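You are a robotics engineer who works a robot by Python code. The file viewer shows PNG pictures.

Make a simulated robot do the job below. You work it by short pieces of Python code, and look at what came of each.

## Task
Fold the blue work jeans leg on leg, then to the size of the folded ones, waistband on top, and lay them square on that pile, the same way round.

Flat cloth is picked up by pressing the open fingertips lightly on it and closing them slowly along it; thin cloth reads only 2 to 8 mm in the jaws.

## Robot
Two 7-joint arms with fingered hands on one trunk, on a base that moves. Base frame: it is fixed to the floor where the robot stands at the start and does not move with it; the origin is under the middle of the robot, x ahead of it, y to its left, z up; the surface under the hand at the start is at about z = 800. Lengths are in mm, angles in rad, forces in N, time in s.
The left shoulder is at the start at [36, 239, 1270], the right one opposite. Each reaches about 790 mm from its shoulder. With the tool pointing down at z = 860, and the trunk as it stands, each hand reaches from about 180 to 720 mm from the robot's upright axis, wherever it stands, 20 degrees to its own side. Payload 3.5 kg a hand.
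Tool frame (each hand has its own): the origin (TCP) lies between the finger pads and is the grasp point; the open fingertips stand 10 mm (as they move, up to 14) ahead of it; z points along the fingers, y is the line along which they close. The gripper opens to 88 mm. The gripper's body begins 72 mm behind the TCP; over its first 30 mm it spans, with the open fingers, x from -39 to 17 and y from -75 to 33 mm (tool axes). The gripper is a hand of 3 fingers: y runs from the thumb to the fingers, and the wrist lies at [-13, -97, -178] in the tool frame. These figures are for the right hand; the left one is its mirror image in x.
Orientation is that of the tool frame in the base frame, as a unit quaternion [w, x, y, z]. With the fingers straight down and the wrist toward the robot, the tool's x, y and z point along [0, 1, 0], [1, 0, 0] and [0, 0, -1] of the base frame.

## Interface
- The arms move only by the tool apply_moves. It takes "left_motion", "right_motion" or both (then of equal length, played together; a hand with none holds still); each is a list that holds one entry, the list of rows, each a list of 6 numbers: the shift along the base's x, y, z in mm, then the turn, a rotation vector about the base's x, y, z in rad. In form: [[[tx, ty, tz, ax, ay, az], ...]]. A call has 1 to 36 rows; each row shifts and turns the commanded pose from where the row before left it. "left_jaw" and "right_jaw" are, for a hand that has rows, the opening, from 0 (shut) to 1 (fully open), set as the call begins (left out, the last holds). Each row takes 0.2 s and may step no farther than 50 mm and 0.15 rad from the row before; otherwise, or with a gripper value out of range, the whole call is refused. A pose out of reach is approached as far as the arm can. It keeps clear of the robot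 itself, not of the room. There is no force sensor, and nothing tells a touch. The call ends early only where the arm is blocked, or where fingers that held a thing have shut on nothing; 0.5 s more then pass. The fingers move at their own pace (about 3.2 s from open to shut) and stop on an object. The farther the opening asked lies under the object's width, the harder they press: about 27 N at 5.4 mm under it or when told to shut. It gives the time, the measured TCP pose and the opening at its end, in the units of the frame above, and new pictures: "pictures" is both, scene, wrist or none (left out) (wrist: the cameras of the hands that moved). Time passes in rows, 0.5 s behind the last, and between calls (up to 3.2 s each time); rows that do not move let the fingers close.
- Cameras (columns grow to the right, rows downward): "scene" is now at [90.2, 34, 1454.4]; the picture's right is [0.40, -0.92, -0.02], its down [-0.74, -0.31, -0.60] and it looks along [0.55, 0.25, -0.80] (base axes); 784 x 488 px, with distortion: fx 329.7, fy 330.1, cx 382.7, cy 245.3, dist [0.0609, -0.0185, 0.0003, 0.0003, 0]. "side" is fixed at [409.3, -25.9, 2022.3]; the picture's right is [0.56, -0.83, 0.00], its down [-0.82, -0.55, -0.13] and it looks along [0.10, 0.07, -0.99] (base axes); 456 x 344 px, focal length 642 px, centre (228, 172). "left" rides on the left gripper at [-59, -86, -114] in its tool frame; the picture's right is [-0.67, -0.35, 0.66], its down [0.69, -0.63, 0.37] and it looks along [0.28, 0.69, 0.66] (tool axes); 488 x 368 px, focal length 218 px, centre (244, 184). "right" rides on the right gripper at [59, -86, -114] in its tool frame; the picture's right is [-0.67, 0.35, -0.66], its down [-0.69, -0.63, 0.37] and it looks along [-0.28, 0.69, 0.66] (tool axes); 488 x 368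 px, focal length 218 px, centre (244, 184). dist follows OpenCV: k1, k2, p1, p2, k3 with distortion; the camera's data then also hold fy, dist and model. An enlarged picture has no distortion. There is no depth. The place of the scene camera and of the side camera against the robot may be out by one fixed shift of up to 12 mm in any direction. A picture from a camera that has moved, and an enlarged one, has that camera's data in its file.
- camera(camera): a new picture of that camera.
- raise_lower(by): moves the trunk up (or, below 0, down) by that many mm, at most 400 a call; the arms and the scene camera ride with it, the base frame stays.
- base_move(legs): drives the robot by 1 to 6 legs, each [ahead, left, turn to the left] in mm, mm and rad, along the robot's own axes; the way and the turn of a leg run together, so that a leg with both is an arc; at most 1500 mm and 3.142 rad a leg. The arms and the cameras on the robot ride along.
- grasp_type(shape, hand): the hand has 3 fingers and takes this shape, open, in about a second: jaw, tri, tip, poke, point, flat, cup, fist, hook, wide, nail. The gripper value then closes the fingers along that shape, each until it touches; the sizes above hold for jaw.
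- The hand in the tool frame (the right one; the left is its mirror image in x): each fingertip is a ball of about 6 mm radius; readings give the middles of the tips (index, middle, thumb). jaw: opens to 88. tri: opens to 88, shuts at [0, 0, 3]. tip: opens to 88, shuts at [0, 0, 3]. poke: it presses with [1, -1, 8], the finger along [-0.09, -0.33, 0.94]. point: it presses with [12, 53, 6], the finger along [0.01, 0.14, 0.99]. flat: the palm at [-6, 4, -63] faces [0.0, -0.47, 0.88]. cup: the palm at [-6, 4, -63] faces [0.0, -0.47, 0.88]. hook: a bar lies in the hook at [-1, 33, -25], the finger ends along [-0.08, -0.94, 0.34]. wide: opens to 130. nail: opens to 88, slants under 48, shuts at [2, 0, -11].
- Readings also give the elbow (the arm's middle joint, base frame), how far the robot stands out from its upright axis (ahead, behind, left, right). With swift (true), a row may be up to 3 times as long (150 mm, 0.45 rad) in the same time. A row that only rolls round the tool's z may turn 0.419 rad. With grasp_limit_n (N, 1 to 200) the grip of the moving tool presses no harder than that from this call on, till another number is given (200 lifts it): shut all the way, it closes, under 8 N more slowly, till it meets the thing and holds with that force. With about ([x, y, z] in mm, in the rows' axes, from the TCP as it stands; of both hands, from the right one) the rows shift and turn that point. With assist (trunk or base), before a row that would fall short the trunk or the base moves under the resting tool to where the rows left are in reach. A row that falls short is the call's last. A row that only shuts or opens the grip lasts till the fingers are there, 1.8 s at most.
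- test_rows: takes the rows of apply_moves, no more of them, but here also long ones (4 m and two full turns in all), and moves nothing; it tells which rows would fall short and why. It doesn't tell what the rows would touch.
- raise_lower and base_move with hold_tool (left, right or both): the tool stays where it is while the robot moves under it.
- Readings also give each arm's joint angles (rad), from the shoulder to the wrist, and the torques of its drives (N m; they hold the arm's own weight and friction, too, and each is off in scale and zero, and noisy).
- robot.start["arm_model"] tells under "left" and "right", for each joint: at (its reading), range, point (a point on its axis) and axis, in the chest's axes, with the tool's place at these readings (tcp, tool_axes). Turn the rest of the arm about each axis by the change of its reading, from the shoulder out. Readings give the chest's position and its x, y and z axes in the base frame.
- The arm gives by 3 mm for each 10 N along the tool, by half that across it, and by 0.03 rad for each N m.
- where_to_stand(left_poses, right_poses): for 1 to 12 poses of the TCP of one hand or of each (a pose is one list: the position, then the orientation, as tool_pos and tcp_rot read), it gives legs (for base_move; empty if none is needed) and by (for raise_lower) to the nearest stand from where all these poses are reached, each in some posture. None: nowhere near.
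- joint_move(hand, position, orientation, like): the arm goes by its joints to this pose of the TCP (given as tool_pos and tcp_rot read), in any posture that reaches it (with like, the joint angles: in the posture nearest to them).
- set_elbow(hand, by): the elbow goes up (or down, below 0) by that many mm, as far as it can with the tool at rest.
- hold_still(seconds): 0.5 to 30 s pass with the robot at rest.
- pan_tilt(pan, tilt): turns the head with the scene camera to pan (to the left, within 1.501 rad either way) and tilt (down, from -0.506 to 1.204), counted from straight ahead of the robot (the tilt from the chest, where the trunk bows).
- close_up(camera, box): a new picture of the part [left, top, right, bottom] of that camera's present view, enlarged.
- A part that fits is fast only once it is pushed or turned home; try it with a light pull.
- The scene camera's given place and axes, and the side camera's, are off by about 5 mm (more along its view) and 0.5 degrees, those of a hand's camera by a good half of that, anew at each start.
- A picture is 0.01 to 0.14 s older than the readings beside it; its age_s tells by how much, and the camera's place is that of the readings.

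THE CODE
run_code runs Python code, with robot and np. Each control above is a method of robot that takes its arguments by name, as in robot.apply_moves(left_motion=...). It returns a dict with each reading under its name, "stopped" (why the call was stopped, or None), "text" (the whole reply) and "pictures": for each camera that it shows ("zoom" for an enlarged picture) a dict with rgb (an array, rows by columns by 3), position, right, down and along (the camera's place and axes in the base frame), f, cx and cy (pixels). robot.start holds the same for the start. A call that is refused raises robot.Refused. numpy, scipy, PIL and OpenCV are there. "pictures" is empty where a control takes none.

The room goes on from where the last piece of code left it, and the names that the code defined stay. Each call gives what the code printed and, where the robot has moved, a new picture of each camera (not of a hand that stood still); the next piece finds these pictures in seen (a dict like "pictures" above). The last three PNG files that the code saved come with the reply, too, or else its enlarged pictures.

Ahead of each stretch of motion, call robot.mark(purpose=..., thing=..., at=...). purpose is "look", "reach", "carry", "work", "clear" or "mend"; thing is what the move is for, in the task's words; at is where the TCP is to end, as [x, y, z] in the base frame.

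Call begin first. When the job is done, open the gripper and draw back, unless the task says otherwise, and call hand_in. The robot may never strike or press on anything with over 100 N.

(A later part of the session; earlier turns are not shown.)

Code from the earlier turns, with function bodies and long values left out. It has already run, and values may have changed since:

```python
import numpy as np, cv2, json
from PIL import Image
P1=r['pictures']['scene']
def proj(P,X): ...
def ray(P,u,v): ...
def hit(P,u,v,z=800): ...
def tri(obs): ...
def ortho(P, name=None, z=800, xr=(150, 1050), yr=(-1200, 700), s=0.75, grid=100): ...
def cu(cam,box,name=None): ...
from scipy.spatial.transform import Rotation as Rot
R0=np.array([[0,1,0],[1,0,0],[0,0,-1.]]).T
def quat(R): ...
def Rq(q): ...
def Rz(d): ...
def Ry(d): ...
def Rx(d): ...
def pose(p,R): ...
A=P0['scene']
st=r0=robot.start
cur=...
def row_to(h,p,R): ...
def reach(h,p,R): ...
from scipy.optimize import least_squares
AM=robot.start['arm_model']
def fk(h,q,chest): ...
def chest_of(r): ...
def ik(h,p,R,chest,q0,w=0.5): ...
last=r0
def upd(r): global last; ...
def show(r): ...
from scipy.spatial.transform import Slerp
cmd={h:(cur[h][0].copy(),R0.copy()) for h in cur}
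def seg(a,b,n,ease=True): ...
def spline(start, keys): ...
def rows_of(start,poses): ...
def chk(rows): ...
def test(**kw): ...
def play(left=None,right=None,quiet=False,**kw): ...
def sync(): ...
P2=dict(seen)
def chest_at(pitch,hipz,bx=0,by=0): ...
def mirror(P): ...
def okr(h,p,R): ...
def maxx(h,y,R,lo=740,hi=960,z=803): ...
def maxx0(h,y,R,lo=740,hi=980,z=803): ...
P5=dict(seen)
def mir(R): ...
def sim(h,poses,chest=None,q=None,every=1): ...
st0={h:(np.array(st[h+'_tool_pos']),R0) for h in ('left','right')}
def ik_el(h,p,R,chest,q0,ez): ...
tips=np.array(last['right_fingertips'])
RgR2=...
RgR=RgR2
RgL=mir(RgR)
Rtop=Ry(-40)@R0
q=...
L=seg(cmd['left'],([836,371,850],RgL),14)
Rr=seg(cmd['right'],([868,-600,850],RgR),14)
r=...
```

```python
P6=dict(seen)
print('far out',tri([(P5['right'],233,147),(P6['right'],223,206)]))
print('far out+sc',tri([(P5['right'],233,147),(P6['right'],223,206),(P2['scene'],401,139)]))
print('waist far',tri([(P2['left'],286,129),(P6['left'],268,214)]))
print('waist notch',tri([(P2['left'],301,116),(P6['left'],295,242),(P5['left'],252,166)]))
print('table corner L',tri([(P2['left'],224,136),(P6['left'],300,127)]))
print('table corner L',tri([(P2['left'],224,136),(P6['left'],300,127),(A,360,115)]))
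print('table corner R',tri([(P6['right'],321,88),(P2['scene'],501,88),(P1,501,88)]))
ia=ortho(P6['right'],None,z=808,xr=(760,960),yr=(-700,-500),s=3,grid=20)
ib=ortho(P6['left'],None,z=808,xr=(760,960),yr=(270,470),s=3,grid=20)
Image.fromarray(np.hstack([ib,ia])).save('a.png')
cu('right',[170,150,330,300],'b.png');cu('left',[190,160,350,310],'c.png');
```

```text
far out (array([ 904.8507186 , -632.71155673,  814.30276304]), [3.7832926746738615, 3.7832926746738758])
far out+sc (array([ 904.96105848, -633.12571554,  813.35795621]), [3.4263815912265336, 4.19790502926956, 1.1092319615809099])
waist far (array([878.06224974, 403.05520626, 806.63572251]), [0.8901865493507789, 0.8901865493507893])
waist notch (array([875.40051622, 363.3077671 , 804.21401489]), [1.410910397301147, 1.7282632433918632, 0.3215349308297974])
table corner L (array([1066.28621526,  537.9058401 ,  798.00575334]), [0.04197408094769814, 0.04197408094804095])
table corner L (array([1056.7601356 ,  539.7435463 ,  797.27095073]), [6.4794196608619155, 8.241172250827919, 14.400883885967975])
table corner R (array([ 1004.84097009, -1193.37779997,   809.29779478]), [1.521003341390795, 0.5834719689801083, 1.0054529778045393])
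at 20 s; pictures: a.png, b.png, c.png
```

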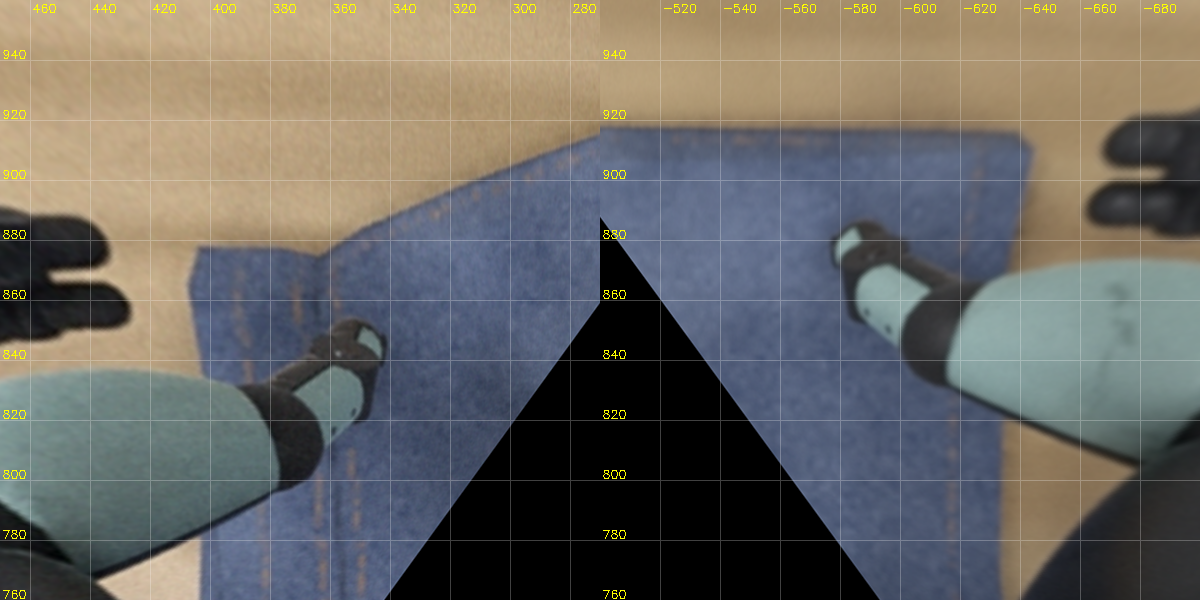

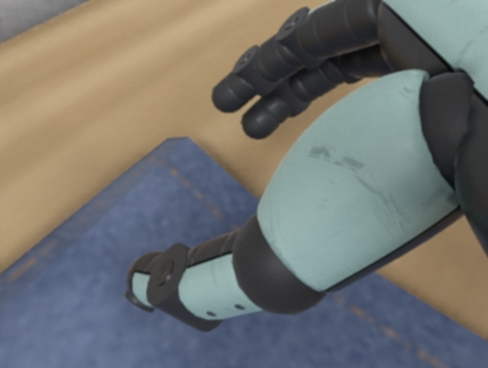

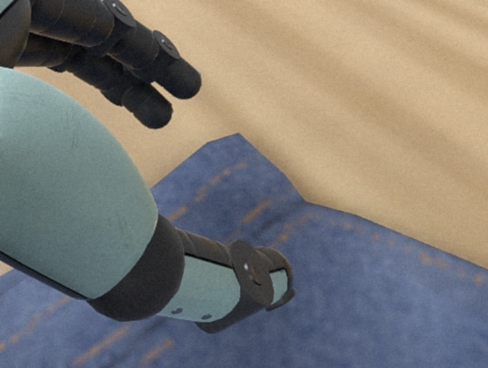

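```python
robot.mark(purpose="reach",thing="far leg of the blue work jeans",at=[878,-607,808])
GL=np.array([847,381,811.]);GR=np.array([878,-607,811.])
L=seg(cmd['left'],(GL,RgL),5);Rr=seg(cmd['right'],(GR,RgR),5)
test(left=L,right=Rr)
r=play(L,Rr);print(r['left_fingertips'],r['right_fingertips'])
```

```text
{'left_motion': (10.4, 0.0, 5), 'right_motion': (10.1, 0.0, 5)}
every row is in reach
left fingertips at the last pose, as now bent (base frame): [[861.0, 411.0, 814.0], [851.0, 413.0, 806.0], [840.0, 349.0, 806.0]]
right fingertips at the last pose, as now bent (base frame): [[891.0, -637.0, 814.0], [881.0, -642.0, 806.0], [871.0, -576.0, 806.0]]
left err [-0.4  0.3  2.5] rot [0.001 0.001 0.001] w 54.8
right err [-1.6 -1.1  2.1] rot [0.004 0.001 0.003] w 54.1
t 21.7 stopped None base [-0.7, -149.2, -0.003] chest [116.4, -150.7, 909.1] [ 0.879  0.    -0.477] travel [-20.0, 434.0] out [900.0, 250.0, 600.0, 520.0]
left [846.6, 381.3, 813.5] z [ 0.66 -0.11 -0.74] y [0.26 0.96 0.09] w 54.8 elb [407.0, 277.0, 901.0] q [1.71, 1.18, -0.913, 0.785, 1.035, -1.052, 1.997] tq [8.25, 6.04, 3.14, -0.03, -0.03, 0.09, 0.01]
right [876.4, -608.1, 813.1] z [ 0.66  0.12 -0.74] y [ 0.26 -0.96  0.08] w 54.1 elb [435.0, -539.0, 897.0] q [1.773, 1.026, -0.899, 0.756, 0.934, -1.161, 2.124] tq [11.2, 4.01, 3.09, 0.35, -0.05, -0.21, -0.18]
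>> left joints allow a turn about the tool's z of: [0.698, -0.349]
>> right joints allow a turn about the tool's z of: [0.175, -1.047]
[[-5.4, 33.1, 4.1], [8.4, 31.6, 2.8], [-0.7, -34.7, 2.6]] [[5.4, 32.5, 4.1], [-9.6, 32.7, 2.7], [0.8, -33.4, 3.2]]
at 22 s; pictures: scene, right, left, side
```

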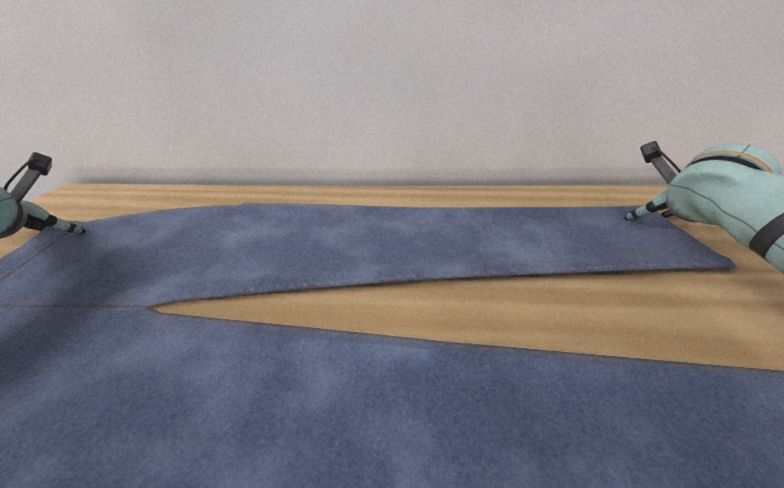

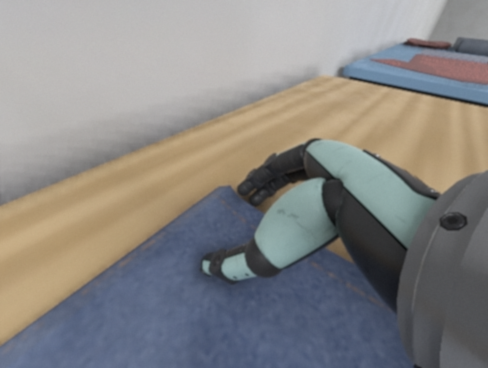

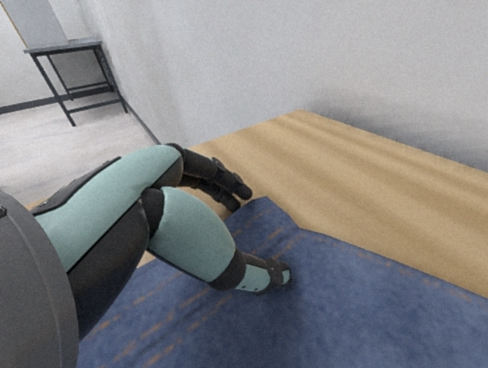

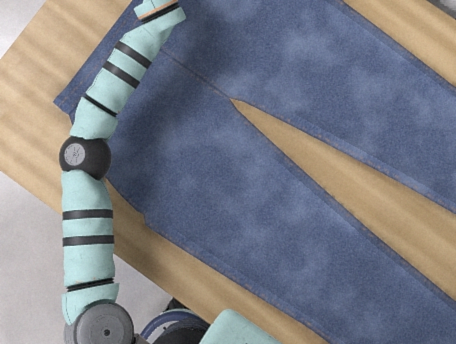

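```python
def closing(h,shift,n=10,dz0=-2.5,dz1=-1,hold=2):
    p,R=cmd[h];y=R[:,1].copy();y[2]=0;y/=np.linalg.norm(y)
    out=[]
    for i in range(1,n+1):
        s=i/n;out.append((p-y*shift*s+np.array([0,0,dz0+(dz1-dz0)*s]),R))
    return out+[out[-1]]*hold
robot.mark(purpose="reach",thing="far leg of the blue work jeans",at=[873,-587,810])
r=play(closing('left',20),closing('right',20),left_jaw=0,right_jaw=0);print(r['left_fingertips'],r['right_fingertips'])
cu('right',[170,150,330,300],'b.png');cu('left',[170,150,330,300],'c.png');
```

```text
left err [-0.2  2.6  4.4] rot [ 0.007 -0.003  0.001] w 4.3
right err [-1.4 -1.3  1.9] rot [-0.     0.     0.004] w 16.5
t 24.6 stopped None base [-0.7, -149.2, -0.003] chest [115.1, -150.6, 910.5] [ 0.88   0.    -0.474] travel [-20.0, 434.0] out [890.0, 250.0, 560.0, 500.0]
left [841.6, 364.3, 814.4] z [ 0.67 -0.11 -0.74] y [0.26 0.96 0.09] w 4.3 elb [400.0, 284.0, 902.0] q [1.695, 1.21, -0.946, 0.901, 1.023, -1.108, 2.114] tq [5.27, 2.39, 1.78, 0.96, 1.4, -0.73, -0.22]
right [871.4, -589.0, 811.9] z [ 0.66  0.11 -0.74] y [ 0.26 -0.96  0.09] w 16.5 elb [432.0, -544.0, 893.0] q [1.745, 1.035, -0.894, 0.855, 0.92, -1.232, 2.213] tq [10.87, 4.7, 3.85, 0.1, -0.16, -0.52, 0.0]
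>> left joints allow a turn about the tool's z of: [0.873, -0.524]
>> right joints allow a turn about the tool's z of: [0.349, -1.745]
[[-6.1, 6.0, 1.9], [7.7, 7.9, 2.2], [-1.6, 5.3, -2.5]] [[5.5, 2.1, 3.7], [-8.2, 39.7, 2.8], [0.7, -8.4, 3.8]]
at 26 s; pictures: scene, right, left, side, b.png, c.png
```

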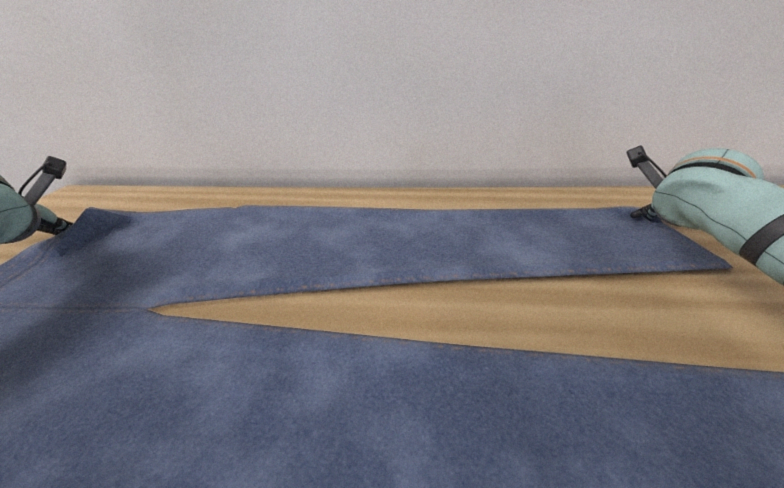

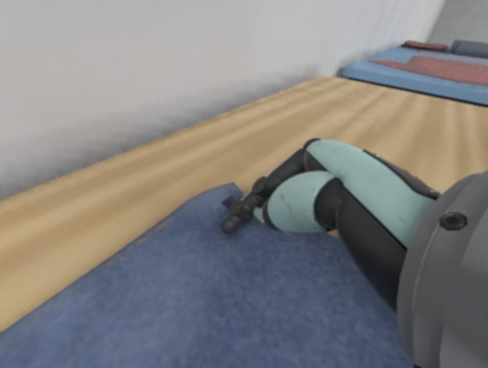

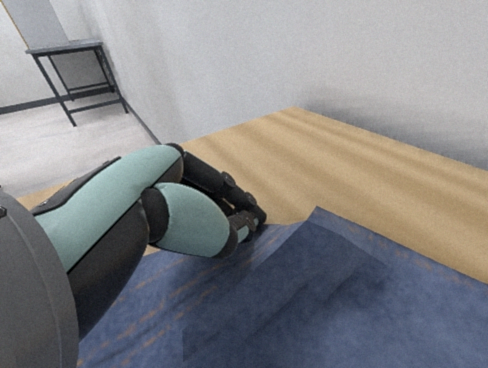

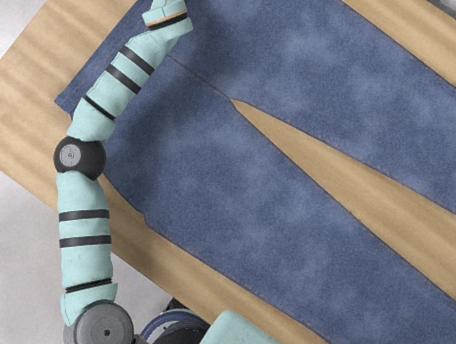

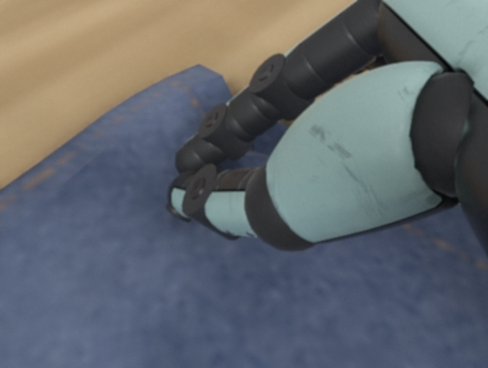

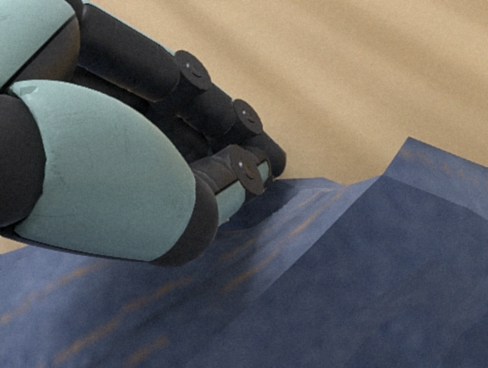

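```python
cu('scene',[0,170,160,270],'a.png');cu('scene',[590,160,750,260],'b.png');z=cu('left',[215,190,305,260],'c.png')
r=robot.camera(camera='right');print(r['text'])
```

```text
taken
at 26 s; pictures: a.png, b.png, c.png
```

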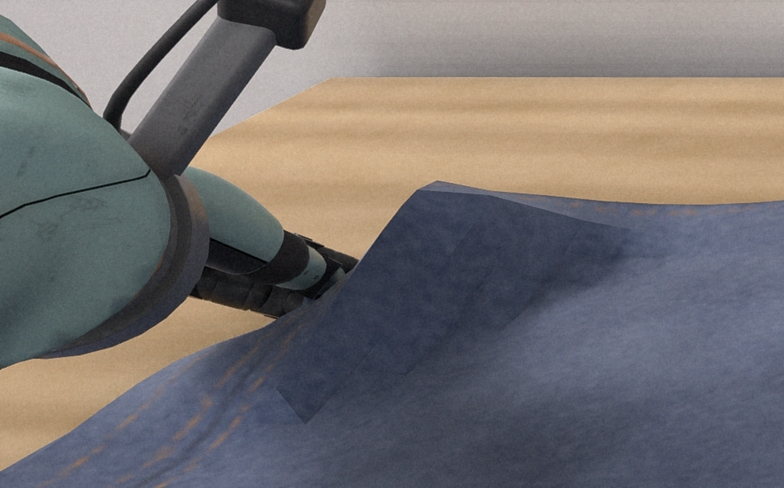

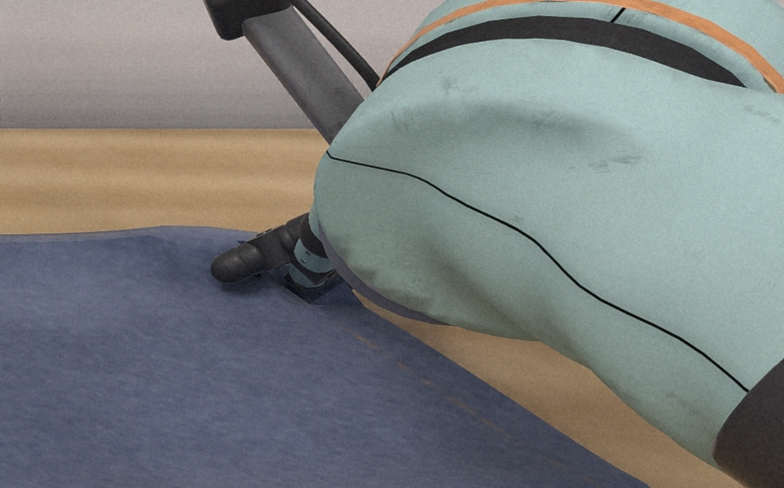

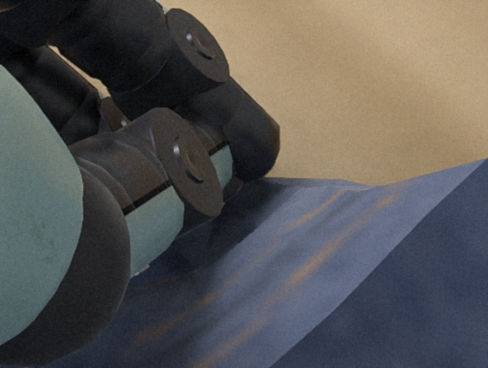

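```python
r=robot.hold_still(seconds=0.5);upd(r);show(r);print(r['left_fingertips'],r['right_fingertips'])
for h in cur:
    p,R=cur[h];print(h,(np.array(r[h+'_fingertips'])@R.T+p).round(1))
cu('right',[205,165,305,245],'b.png');
```

```text
t 26.5 stopped None base [-0.7, -149.2, -0.003] chest [115.6, -151.1, 910.4] [ 0.88   0.    -0.475] travel [-20.0, 434.0] out [880.0, 250.0, 560.0, 500.0]
left [842.2, 362.0, 813.6] z [ 0.66 -0.11 -0.74] y [0.26 0.96 0.09] w 0.0 elb [400.0, 284.0, 902.0] q [1.693, 1.21, -0.944, 0.904, 1.025, -1.11, 2.117] tq [6.07, 5.51, 2.61, 0.02, 0.59, -0.94, -0.09]
right [871.5, -591.2, 812.6] z [ 0.66  0.11 -0.74] y [ 0.26 -0.96  0.09] w 2.0 elb [431.0, -544.0, 893.0] q [1.747, 1.037, -0.895, 0.857, 0.916, -1.232, 2.215] tq [9.73, 2.57, 3.4, 1.07, 0.96, 0.0, -0.08]
[[-5.8, 7.0, 2.7], [8.5, 0.8, 1.1], [-0.8, 6.5, -3.6]] [[4.7, -7.8, -1.5], [-9.3, 27.3, 1.8], [-5.1, 16.8, -5.7]]
left [[849.9 367.  816.1]
 [837.2 364.8 807.2]
 [842.  368.4 817.4]]
right [[ 871.8 -582.7  816.1]
 [ 873.3 -619.6  807.6]
 [ 868.5 -609.3  815. ]]
at 27 s; pictures: scene, side, b.png
```

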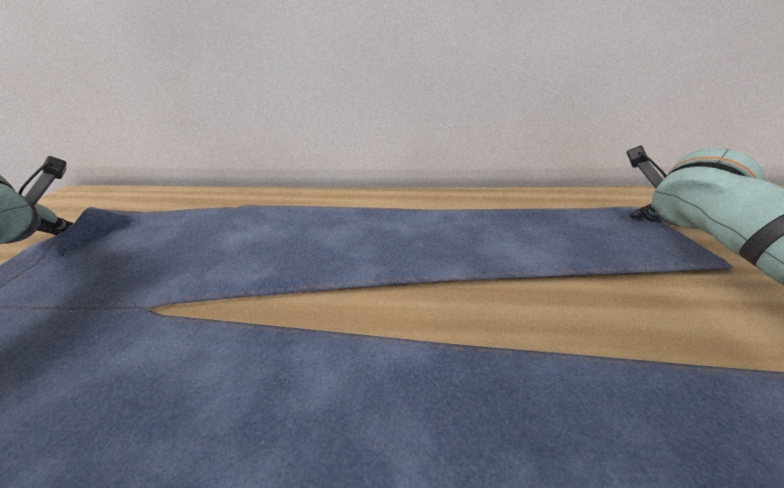

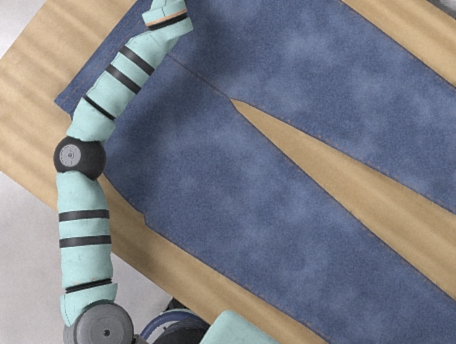

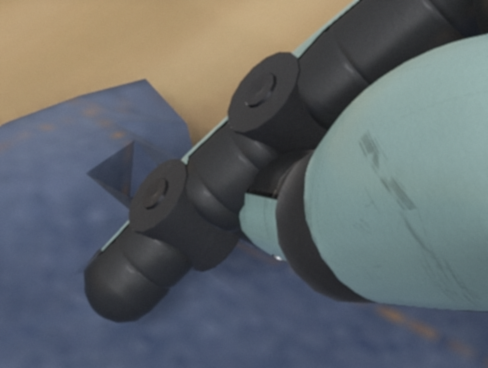

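```python
robot.mark(purpose="work",thing="far leg of the blue work jeans",at=[864,-589,845])
L=seg(cmd['left'],(cmd['left'][0]+[-6,0,35],RgL),4);Rr=seg(cmd['right'],(cmd['right'][0]+[-8,0,35],RgR),4)
r=play(L,Rr);print(r['left_fingertips'],r['right_fingertips'])
cu('scene',[0,150,160,270],'a.png');cu('scene',[590,140,750,260],'b.png');
```

```text
left err [-0.5  0.2 -0.6] rot [0.004 0.    0.002] w 0.0
right err [-0.5 -1.5 -0.5] rot [0.001 0.003 0.004] w 0.0
t 28.5 stopped None base [-0.7, -149.2, -0.003] chest [117.9, -150.7, 909.2] [ 0.878  0.    -0.478] travel [-20.0, 434.0] out [880.0, 250.0, 560.0, 500.0]
left [835.3, 361.9, 844.4] z [ 0.66 -0.11 -0.74] y [0.26 0.96 0.09] w 0.0 elb [394.0, 290.0, 914.0] q [1.728, 1.251, -0.913, 0.958, 1.072, -1.199, 2.108] tq [8.74, 7.55, 5.17, 0.43, -0.33, 0.27, 0.08]
right [864.3, -589.2, 844.5] z [ 0.66  0.11 -0.74] y [ 0.26 -0.96  0.09] w 0.0 elb [426.0, -553.0, 910.1] q [1.798, 1.091, -0.911, 0.923, 0.997, -1.316, 2.225] tq [12.9, 4.8, 5.98, 0.63, -0.41, 0.17, 0.01]
>> left joints allow a turn about the tool's z of: [0.873, -0.524]
>> right joints allow a turn about the tool's z of: [0.349, -1.047]
[[-5.4, 2.1, 1.7], [9.2, -4.7, -2.2], [1.9, 7.4, -2.5]] [[4.4, -5.3, 0.6], [-10.7, 26.0, 3.3], [-5.5, 11.7, -1.8]]
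at 29 s; pictures: scene, right, left, side, a.png, b.png
```

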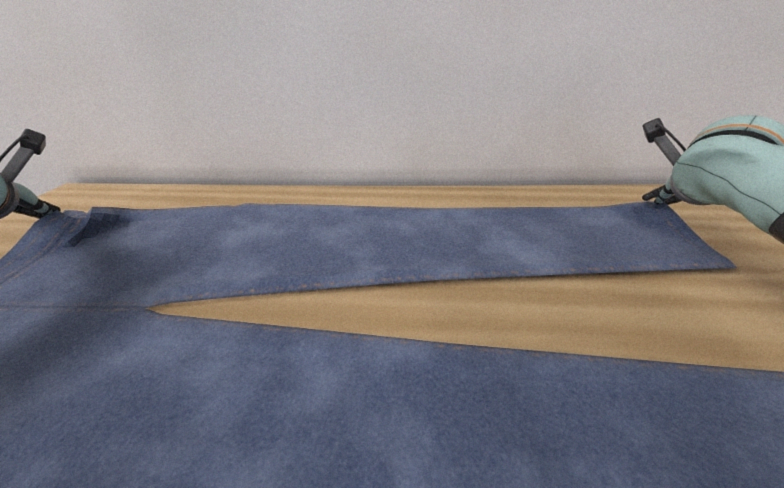

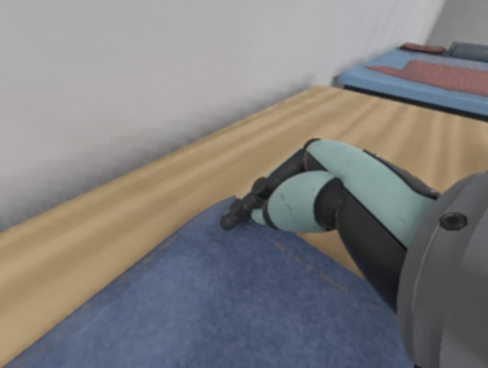

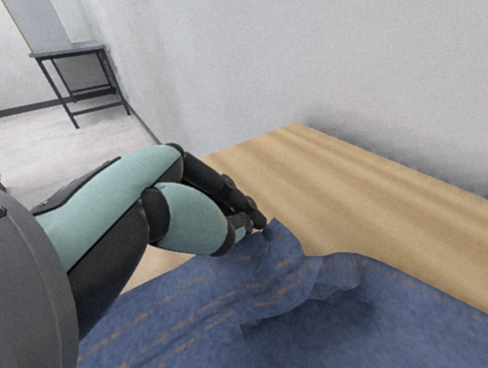

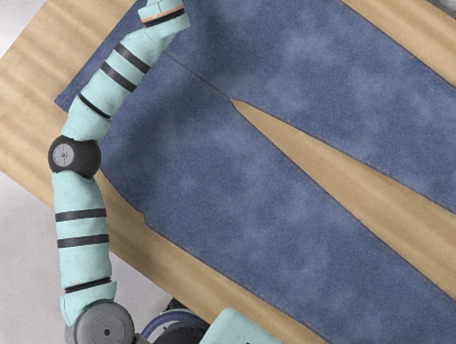

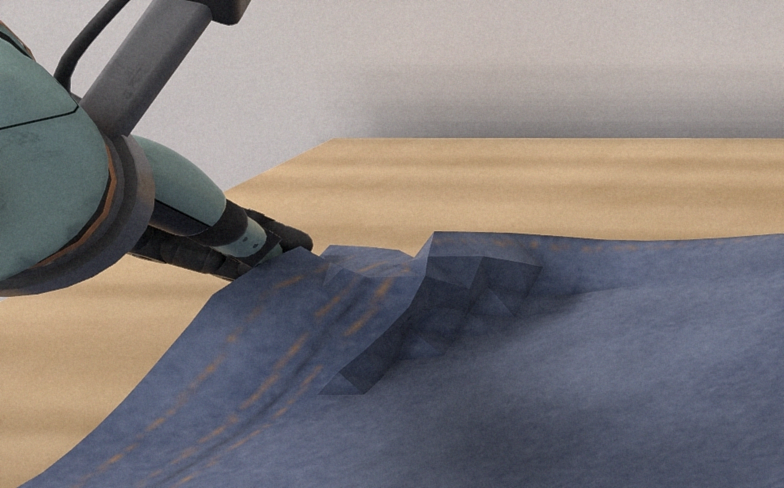

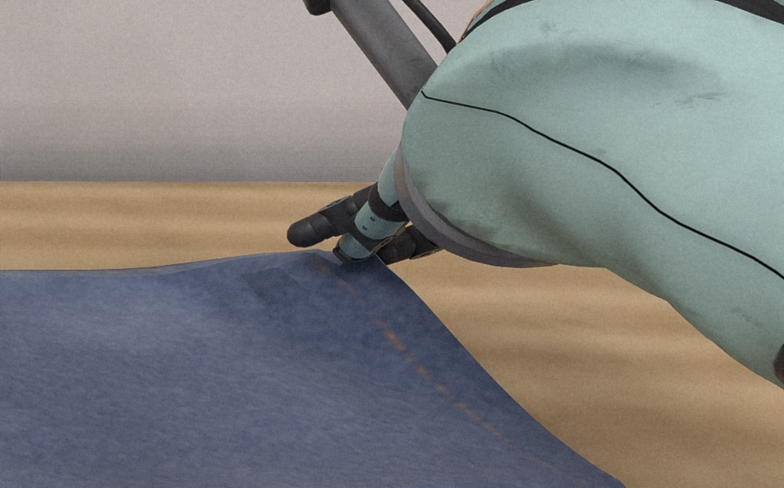

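```python
off={'left':np.array([3,3,-1.]),'right':np.array([-8,19,1.])}
def pin(h): return cmd[h][0]+cmd[h][1]@off[h]
print(pin('left'),pin('right'))
def viaP(h,keys):
    s=spline((pin(h),cmd[h][1]),keys)
    return [(p-R@off[h],R) for p,R in s]
def Rmix(a,b,s): return Slerp([0,1],Rot.from_matrix(np.array([a,b])))(s).as_matrix()
RtR=Ry(-40)@Rz(-20)@R0;RtL=mir(RtR)
L=viaP('left',[(3,[822,392,885],Rmix(RgL,RtL,.15)),(7,[775,398,938],Rmix(RgL,RtL,.5)),(10,[722,400,965],Rmix(RgL,RtL,.8)),(13,[670,400,974],RtL)])
Rr=viaP('right',[(3,[845,-618,890],Rmix(RgR,RtR,.15)),(7,[788,-622,950],Rmix(RgR,RtR,.5)),(10,[722,-623,982],Rmix(RgR,RtR,.8)),(13,[660,-623,992],RtR)])
test(left=L,right=Rr);sim('left',L,every=4);sim('right',Rr,every=4)
robot.mark(purpose="work",thing="far leg of the blue work jeans",at=[float(a) for a in Rr[-1][0]])
r=play(L,Rr);print(r['left_fingertips'],r['right_fingertips'])
```

```text
[833.82584104 365.42486976 844.00203108] [ 864.76373165 -607.84298727  840.58296728]
{'left_motion': (21.0, 0.097, 13), 'right_motion': (26.4, 0.097, 13)}
every row is in reach
left fingertips at the last pose, as now bent (base frame): [[673.0, 392.0, 973.0], [662.0, 403.0, 968.0], [672.0, 400.0, 978.0]]
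right fingertips at the last pose, as now bent (base frame): [[645.0, -604.0, 980.0], [665.0, -629.0, 994.0], [653.0, -619.0, 991.0]]
left 0 [834. 373. 859.] e 0.0 0.0 elb [397. 292. 917.] wr [679. 304. 971.] [ 1.74  1.26 -0.91  0.92  1.08 -1.15  2.01]
left 4 [804. 392. 913.] e 0.0 0.0 elb [359. 323. 938.] wr [ 637.  331. 1011.] [ 1.73  1.44 -0.89  1.09  1.13 -1.06  1.73]
left 8 [740. 395. 957.] e 0.0 0.0 elb [282. 360. 968.] wr [ 560.  354. 1040.] [ 1.63  1.74 -0.88  1.39  1.25 -0.85  1.4 ]
left 12 [669. 396. 972.] e 0.0 0.0 elb [ 197.  366. 1008.] wr [ 482.  375. 1047.] [ 1.56  2.06 -0.97  1.62  1.41 -0.52  1.04]
right 0 [ 860. -592.  861.] e 0.0 0.0 elb [ 427. -558.  913.] wr [ 705. -523.  973.] [ 1.8   1.12 -0.91  0.95  1.   -1.31  2.18]
right 4 [ 816. -600.  921.] e 0.0 0.0 elb [ 383. -605.  935.] wr [ 650. -540. 1020.] [ 1.78  1.34 -0.89  1.26  1.06 -1.31  2.  ]
right 8 [ 736. -605.  969.] e 0.0 0.0 elb [ 296. -655.  968.] wr [ 555. -564. 1052.] [ 1.7   1.69 -0.85  1.64  1.15 -1.15  1.73]
right 12 [ 648. -609.  983.] e 0.0 0.0 elb [ 188. -666. 1012.] wr [ 460. -588. 1058.] [ 1.65  2.09 -0.92  1.93  1.21 -0.8   1.48]
left err [126.7  -4.6 -53.5] rot [-0.442  0.018  0.415] w 0.0
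right err [159.    7.  -55.1] rot [ 0.443  0.012 -0.418] w 6.3
t 30.2 stopped stopped in row 6 (left hand): the held thing left the tool; the commanded pose is now the measured one base [-0.7, -149.2, -0.003] chest [118.3, -150.6, 908.5] [ 0.878  0.    -0.479] travel [-20.0, 435.0] out [830.0, 250.0, 590.0, 530.0]
left [796.0, 391.6, 918.6] z [ 0.64 -0.07 -0.76] y [0.48 0.81 0.33] w 0.0 elb [343.0, 331.0, 945.0] q [1.733, 1.494, -0.915, 1.148, 1.154, -1.038, 1.698] tq [7.54, 8.43, 5.55, -0.19, -0.34, 0.22, 0.21]
right [806.8, -602.0, 927.9] z [ 0.65  0.07 -0.76] y [ 0.48 -0.81  0.33] w 6.3 elb [368.0, -615.0, 938.0] q [1.759, 1.386, -0.853, 1.323, 1.065, -1.323, 1.965] tq [11.1, 5.43, 8.0, 0.21, -0.32, 0.09, 0.08]
>> left joints allow a turn about the tool's z of: [0.524, -0.873]
>> right joints allow a turn about the tool's z of: [1.047, -0.698]
>> stopped in row 6 (left hand): the held thing left the tool; the commanded pose is now the measured one
[[-7.5, 2.7, 3.1], [9.2, -4.7, -2.2], [1.0, 7.2, -2.7]] [[4.4, -2.8, 1.9], [-8.8, 26.5, 3.6], [-4.5, 7.7, -3.7]]
at 31 s; pictures: scene, right, left, side
```

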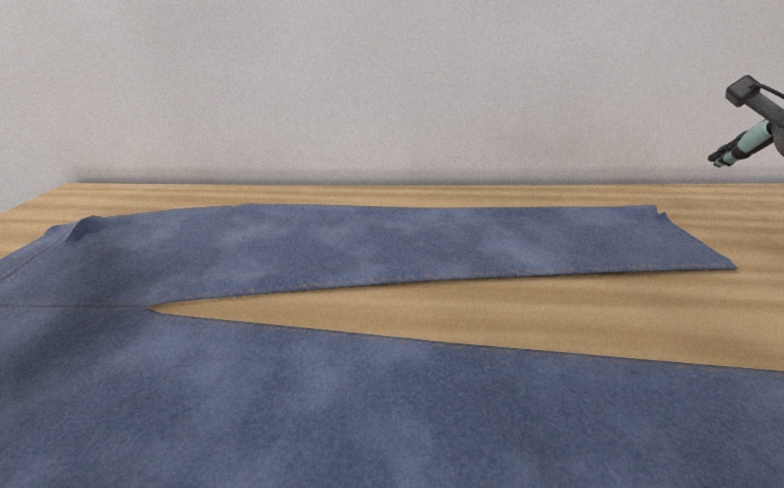

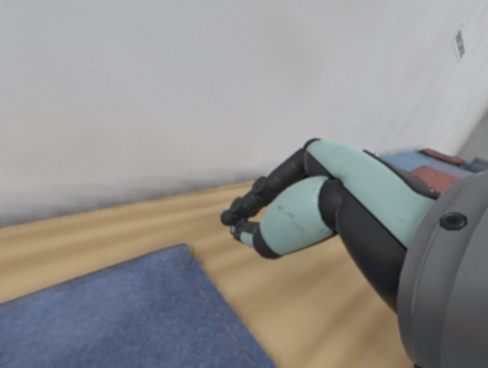

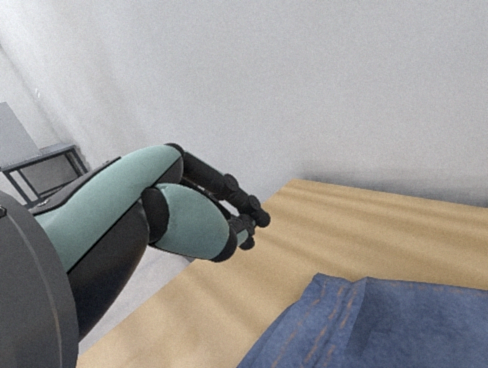

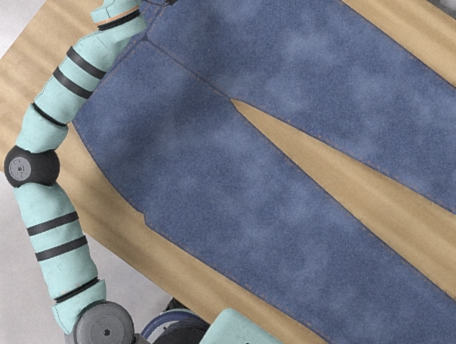

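```python
sync();P7=dict(seen)
cu('right',[110,215,290,350],'a.png');cu('left',[240,240,410,368],'b.png')
ia=ortho(P7['right'],None,z=808,xr=(760,960),yr=(-700,-500),s=3,grid=20)
ib=ortho(P7['left'],None,z=808,xr=(760,960),yr=(250,450),s=3,grid=20)
Image.fromarray(np.hstack([ib,ia])).save('c.png')
```

```text
at 32 s; pictures: a.png, b.png, c.png
```

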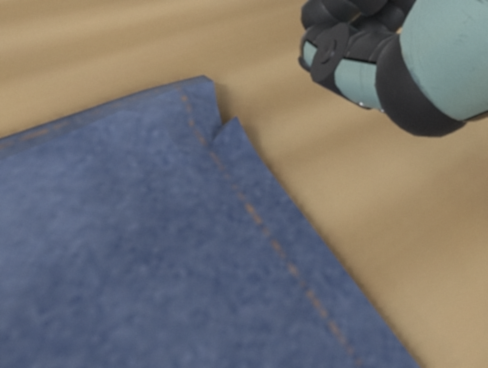

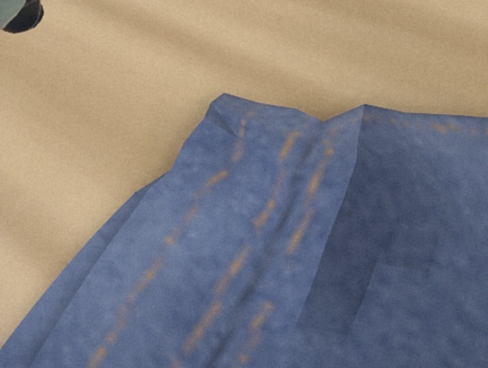

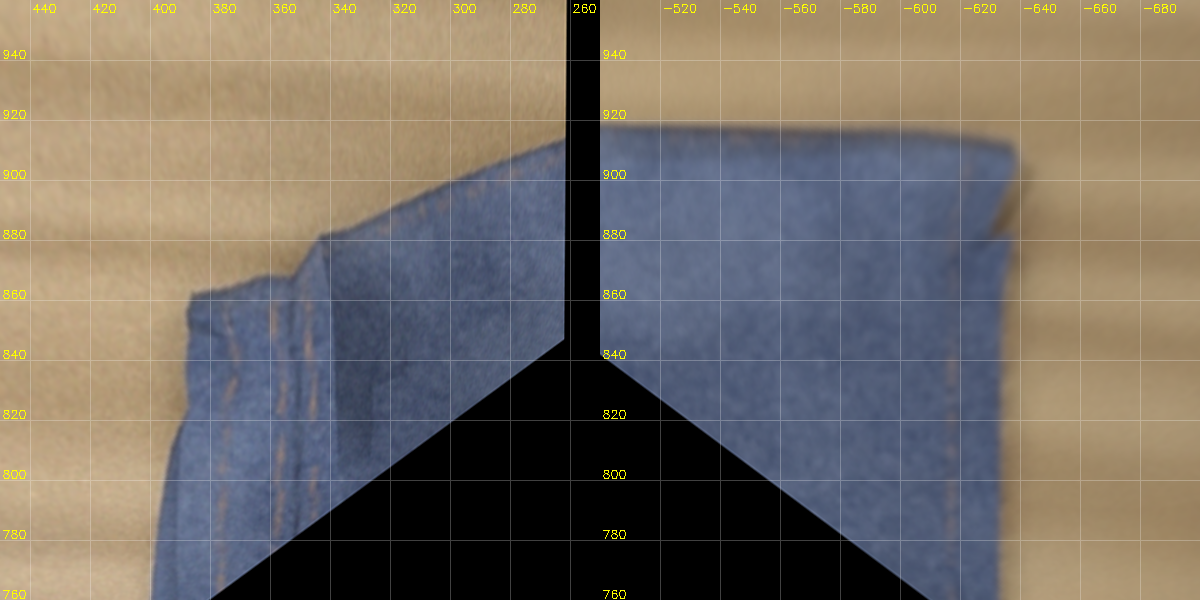

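```python
TH=np.array([0,-41,2.3])
def thumbpose(T,R): return (np.array(T,float)-R@TH,R)
def Rg(h,yaw,tilt):
    R=Rz(-yaw)@Ry(-tilt)@R0
    return R if h=='right' else mir(R)
TR=np.array([847,-562,805.5]);TL=np.array([833,278,805.5])
def down_to(h,T,R,n=10,m=4):
    a=thumbpose(T+[0,0,28],R);b=thumbpose(T,R)
    return spline(cmd[h],[(n,a[0],R),(n+m,b[0],R)])
L=down_to('left',TL,Rg('left',15,22));Rr=down_to('right',TR,Rg('right',15,22))
def drag(h,T0,T1,n=8):
    return [thumbpose(T0+(T1-T0)*i/n,Rg(h,15,22-21*i/n)) for i in range(1,n+1)]
TR1=np.array([776,-562,805.5]);TL1=np.array([770,278,805.5])
L2=drag('left',TL,TL1);R2=drag('right',TR,TR1)
test(left=L+L2,right=Rr+R2);sim('left',L+L2,every=4);sim('right',Rr+R2,every=4);
```

```text
{'left_motion': (22.2, 0.08, 22), 'right_motion': (15.9, 0.08, 22)}
every row is in reach
left fingertips at the last pose, as now bent (base frame): [[815.0, 282.0, 806.0], [801.0, 295.0, 814.0], [813.0, 290.0, 815.0]]
right fingertips at the last pose, as now bent (base frame): [[815.0, -567.0, 808.0], [814.0, -581.0, 809.0], [808.0, -570.0, 810.0]]
left 0 [808. 374. 912.] e 0.0 0.0 elb [361. 322. 940.] wr [ 640.  320. 1011.] [ 1.76  1.44 -0.93  1.11  1.14 -1.03  1.62]
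left 4 [848. 317. 885.] e 0.0 0.0 elb [403. 284. 932.] wr [683. 277. 996.] [ 1.84  1.25 -0.98  0.96  1.16 -0.99  1.26]
left 8 [868. 289. 858.] e 0.0 0.0 elb [429. 252. 928.] wr [711. 259. 983.] [ 1.88  1.12 -1.01  0.78  1.25 -0.94  0.81]
left 12 [869. 288. 830.] e 0.0 0.0 elb [430. 252. 917.] wr [714. 259. 959.] [ 1.85  1.11 -1.02  0.77  1.26 -0.9   0.72]
left 16 [847. 288. 818.] e 0.0 0.0 elb [428. 255. 920.] wr [711. 265. 967.] [ 1.85  1.12 -1.    0.77  1.4  -1.06  0.7 ]
left 20 [817. 289. 810.] e 0.0 0.0 elb [428. 253. 927.] wr [710. 273. 982.] [ 1.88  1.12 -0.99  0.74  1.57 -1.3   0.69]
left 21 [810. 289. 809.] e 0.0 0.0 elb [429. 253. 929.] wr [710. 275. 985.] [ 1.88  1.12 -0.98  0.72  1.6  -1.36  0.69]
right 0 [ 819. -597.  920.] e 0.0 0.0 elb [ 384. -605.  933.] wr [ 651. -542. 1018.] [ 1.77  1.34 -0.87  1.25  1.05 -1.26  1.85]
right 4 [ 861. -580.  888.] e 0.0 0.0 elb [ 419. -567.  928.] wr [ 696. -540.  999.] [ 1.85  1.17 -0.94  0.96  1.08 -1.07  1.34]
right 8 [ 882. -572.  858.] e 0.0 0.0 elb [ 444. -530.  927.] wr [ 725. -542.  983.] [ 1.91  1.03 -0.95  0.68  1.2  -0.95  0.78]
right 12 [ 883. -572.  830.] e 0.0 0.0 elb [ 445. -529.  915.] wr [ 729. -543.  958.] [ 1.87  1.01 -0.96  0.66  1.22 -0.9   0.68]
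right 16 [ 858. -572.  818.] e 0.0 0.0 elb [ 440. -538.  917.] wr [ 722. -549.  967.] [ 1.86  1.05 -0.94  0.71  1.34 -1.08  0.69]
right 20 [ 824. -573.  810.] e 0.0 0.0 elb [ 436. -543.  923.] wr [ 717. -557.  982.] [ 1.87  1.07 -0.92  0.72  1.5  -1.33  0.71]
right 21 [ 816. -573.  809.] e 0.0 0.0 elb [ 435. -544.  924.] wr [ 716. -559.  985.] [ 1.87  1.08 -0.92  0.72  1.54 -1.39  0.72]
at 32 s; pictures: scene, right, side
```

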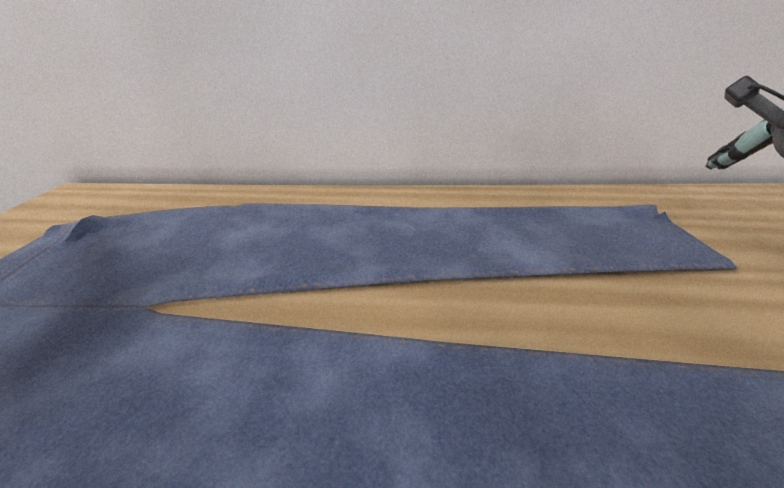

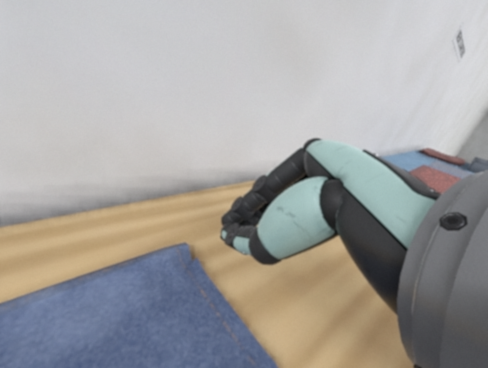

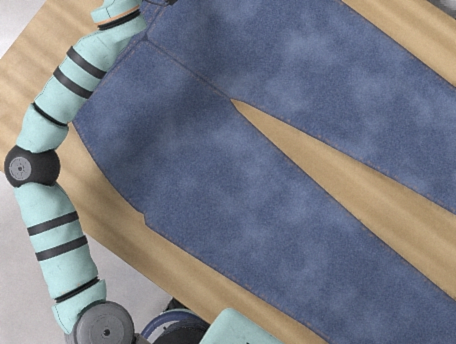

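```python
def tipsW(r,h):
    p,R=np.array(r[h+'_tool_pos']),Rq(r[h+'_tcp_rot']);return (np.array(r[h+'_fingertips'])@R.T+p).round(1)
robot.mark(purpose="mend",thing="far leg of the blue work jeans",at=[float(a) for a in Rr[-1][0]])
r=play(L,Rr,left_jaw=0.8,right_jaw=0.8)
for h in cur: print(h,r[h+'_fingertips'],tipsW(r,h).tolist())
```

```text
left err [-1.7 -0.   4.1] rot [-0.001  0.001  0.001] w 72.6
right err [-1.   0.   3.7] rot [ 0.001 -0.002 -0.004] w 68.0
t 35.0 stopped None base [-0.7, -149.2, -0.003] chest [116.2, -150.8, 909.4] [ 0.879  0.    -0.476] travel [-20.0, 435.0] out [930.0, 250.0, 480.0, 460.0]
left [867.2, 287.6, 827.1] z [ 0.36  0.1  -0.93] y [0.9  0.24 0.37] w 72.6 elb [424.0, 253.0, 916.0] q [1.824, 1.108, -0.979, 0.785, 1.239, -0.909, 0.731] tq [8.02, 5.42, 3.2, -0.35, -0.02, -0.33, 0.08]
right [881.9, -571.6, 826.7] z [ 0.36 -0.1  -0.93] y [ 0.89 -0.24  0.38] w 68.0 elb [439.0, -532.0, 914.0] q [1.85, 1.018, -0.934, 0.681, 1.192, -0.909, 0.7] tq [10.69, 3.25, 2.8, 0.12, 0.09, -0.43, -0.12]
>> left joints allow a turn about the tool's z of: [0.349, -0.873]
>> right joints allow a turn about the tool's z of: [0.524, -0.175]
left [[-5.3, 39.9, 5.1], [8.9, 41.7, 3.2], [0.1, -39.7, 2.2]] [[906.2, 292.6, 837.3], [903.4, 306.6, 839.7], [832.4, 278.3, 810.2]]
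right [[5.1, 40.7, 3.6], [-8.4, 40.7, 3.0], [-0.2, -39.6, 1.7]] [[920.9, -576.9, 838.7], [917.2, -589.9, 839.2], [847.1, -562.3, 810.2]]
at 35 s; pictures: scene, right, left, side
```

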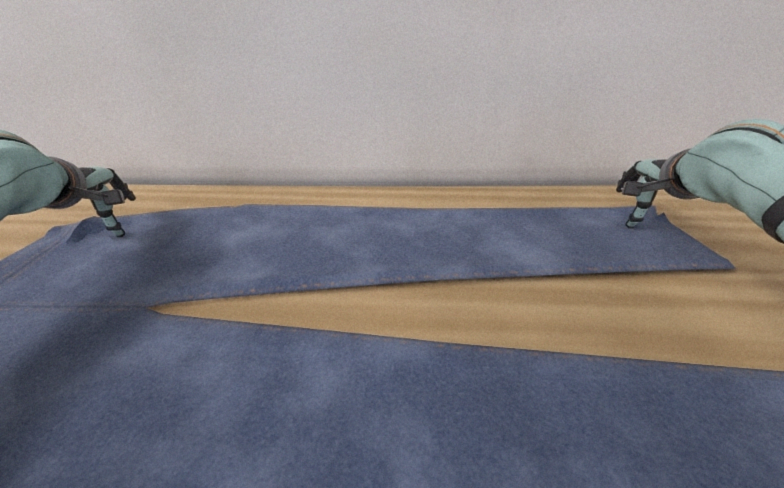

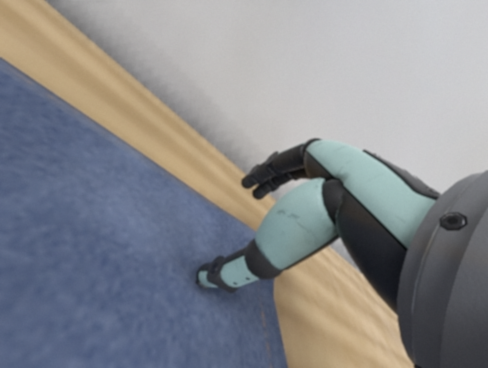

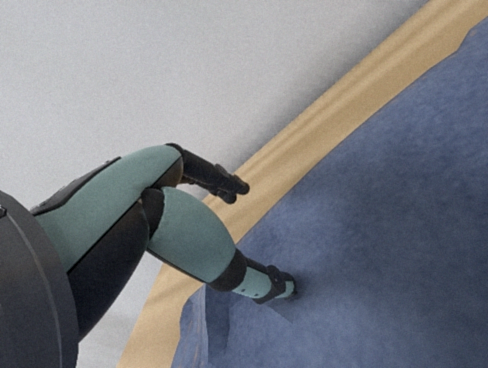

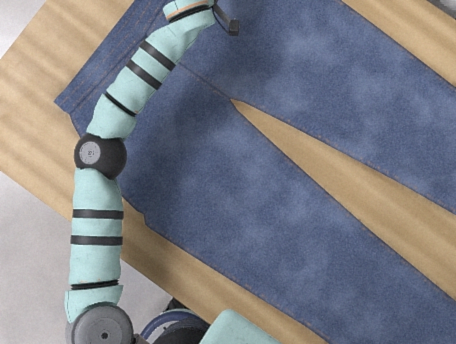

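```python
robot.mark(purpose="work",thing="far leg of the blue work jeans",at=[float(a) for a in R2[-1][0]])
r=play(L2,R2)
for h in cur: print(h,r[h+'_fingertips'],tipsW(r,h).tolist())
cu('right',[170,150,330,300],'b.png');cu('left',[170,160,330,310],'c.png');
```

```text
left err [-0.3 -0.7  2.9] rot [-0.004  0.001 -0.001] w 74.9
right err [-0.3 -0.5  2.7] rot [-0.     0.003  0.001] w 71.0
t 37.2 stopped None base [-0.7, -149.2, -0.003] chest [117.7, -151.0, 908.7] [ 0.878  0.    -0.478] travel [-20.0, 435.0] out [880.0, 250.0, 480.0, 470.0]
left [809.3, 287.9, 811.4] z [ 0.02  0.   -1.  ] y [0.97 0.26 0.02] w 74.9 elb [424.0, 252.0, 929.0] q [1.873, 1.117, -0.925, 0.728, 1.578, -1.389, 0.693] tq [8.75, 6.69, 2.37, -0.28, -0.39, -0.68, -0.08]
right [815.3, -573.1, 811.2] z [ 0.01 -0.   -1.  ] y [ 0.97 -0.26  0.01] w 71.0 elb [431.0, -544.0, 925.0] q [1.866, 1.072, -0.86, 0.724, 1.517, -1.426, 0.726] tq [11.2, 5.06, 3.82, 0.57, -0.23, -0.33, -0.13]
>> left joints allow a turn about the tool's z of: [0.349, -0.698]
>> right joints allow a turn about the tool's z of: [0.698, -0.349]
left [[-5.3, 39.9, 5.1], [8.9, 41.7, 3.2], [-0.7, -44.2, 1.8]] [[849.3, 293.1, 806.9], [847.3, 307.3, 808.8], [766.8, 275.8, 808.9]]
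right [[5.1, 40.7, 3.6], [-8.4, 40.7, 3.0], [0.7, -43.1, 2.7]] [[856.0, -578.7, 808.2], [852.5, -591.7, 808.8], [773.9, -561.3, 807.9]]
at 37 s; pictures: scene, right, left, side, b.png, c.png
```

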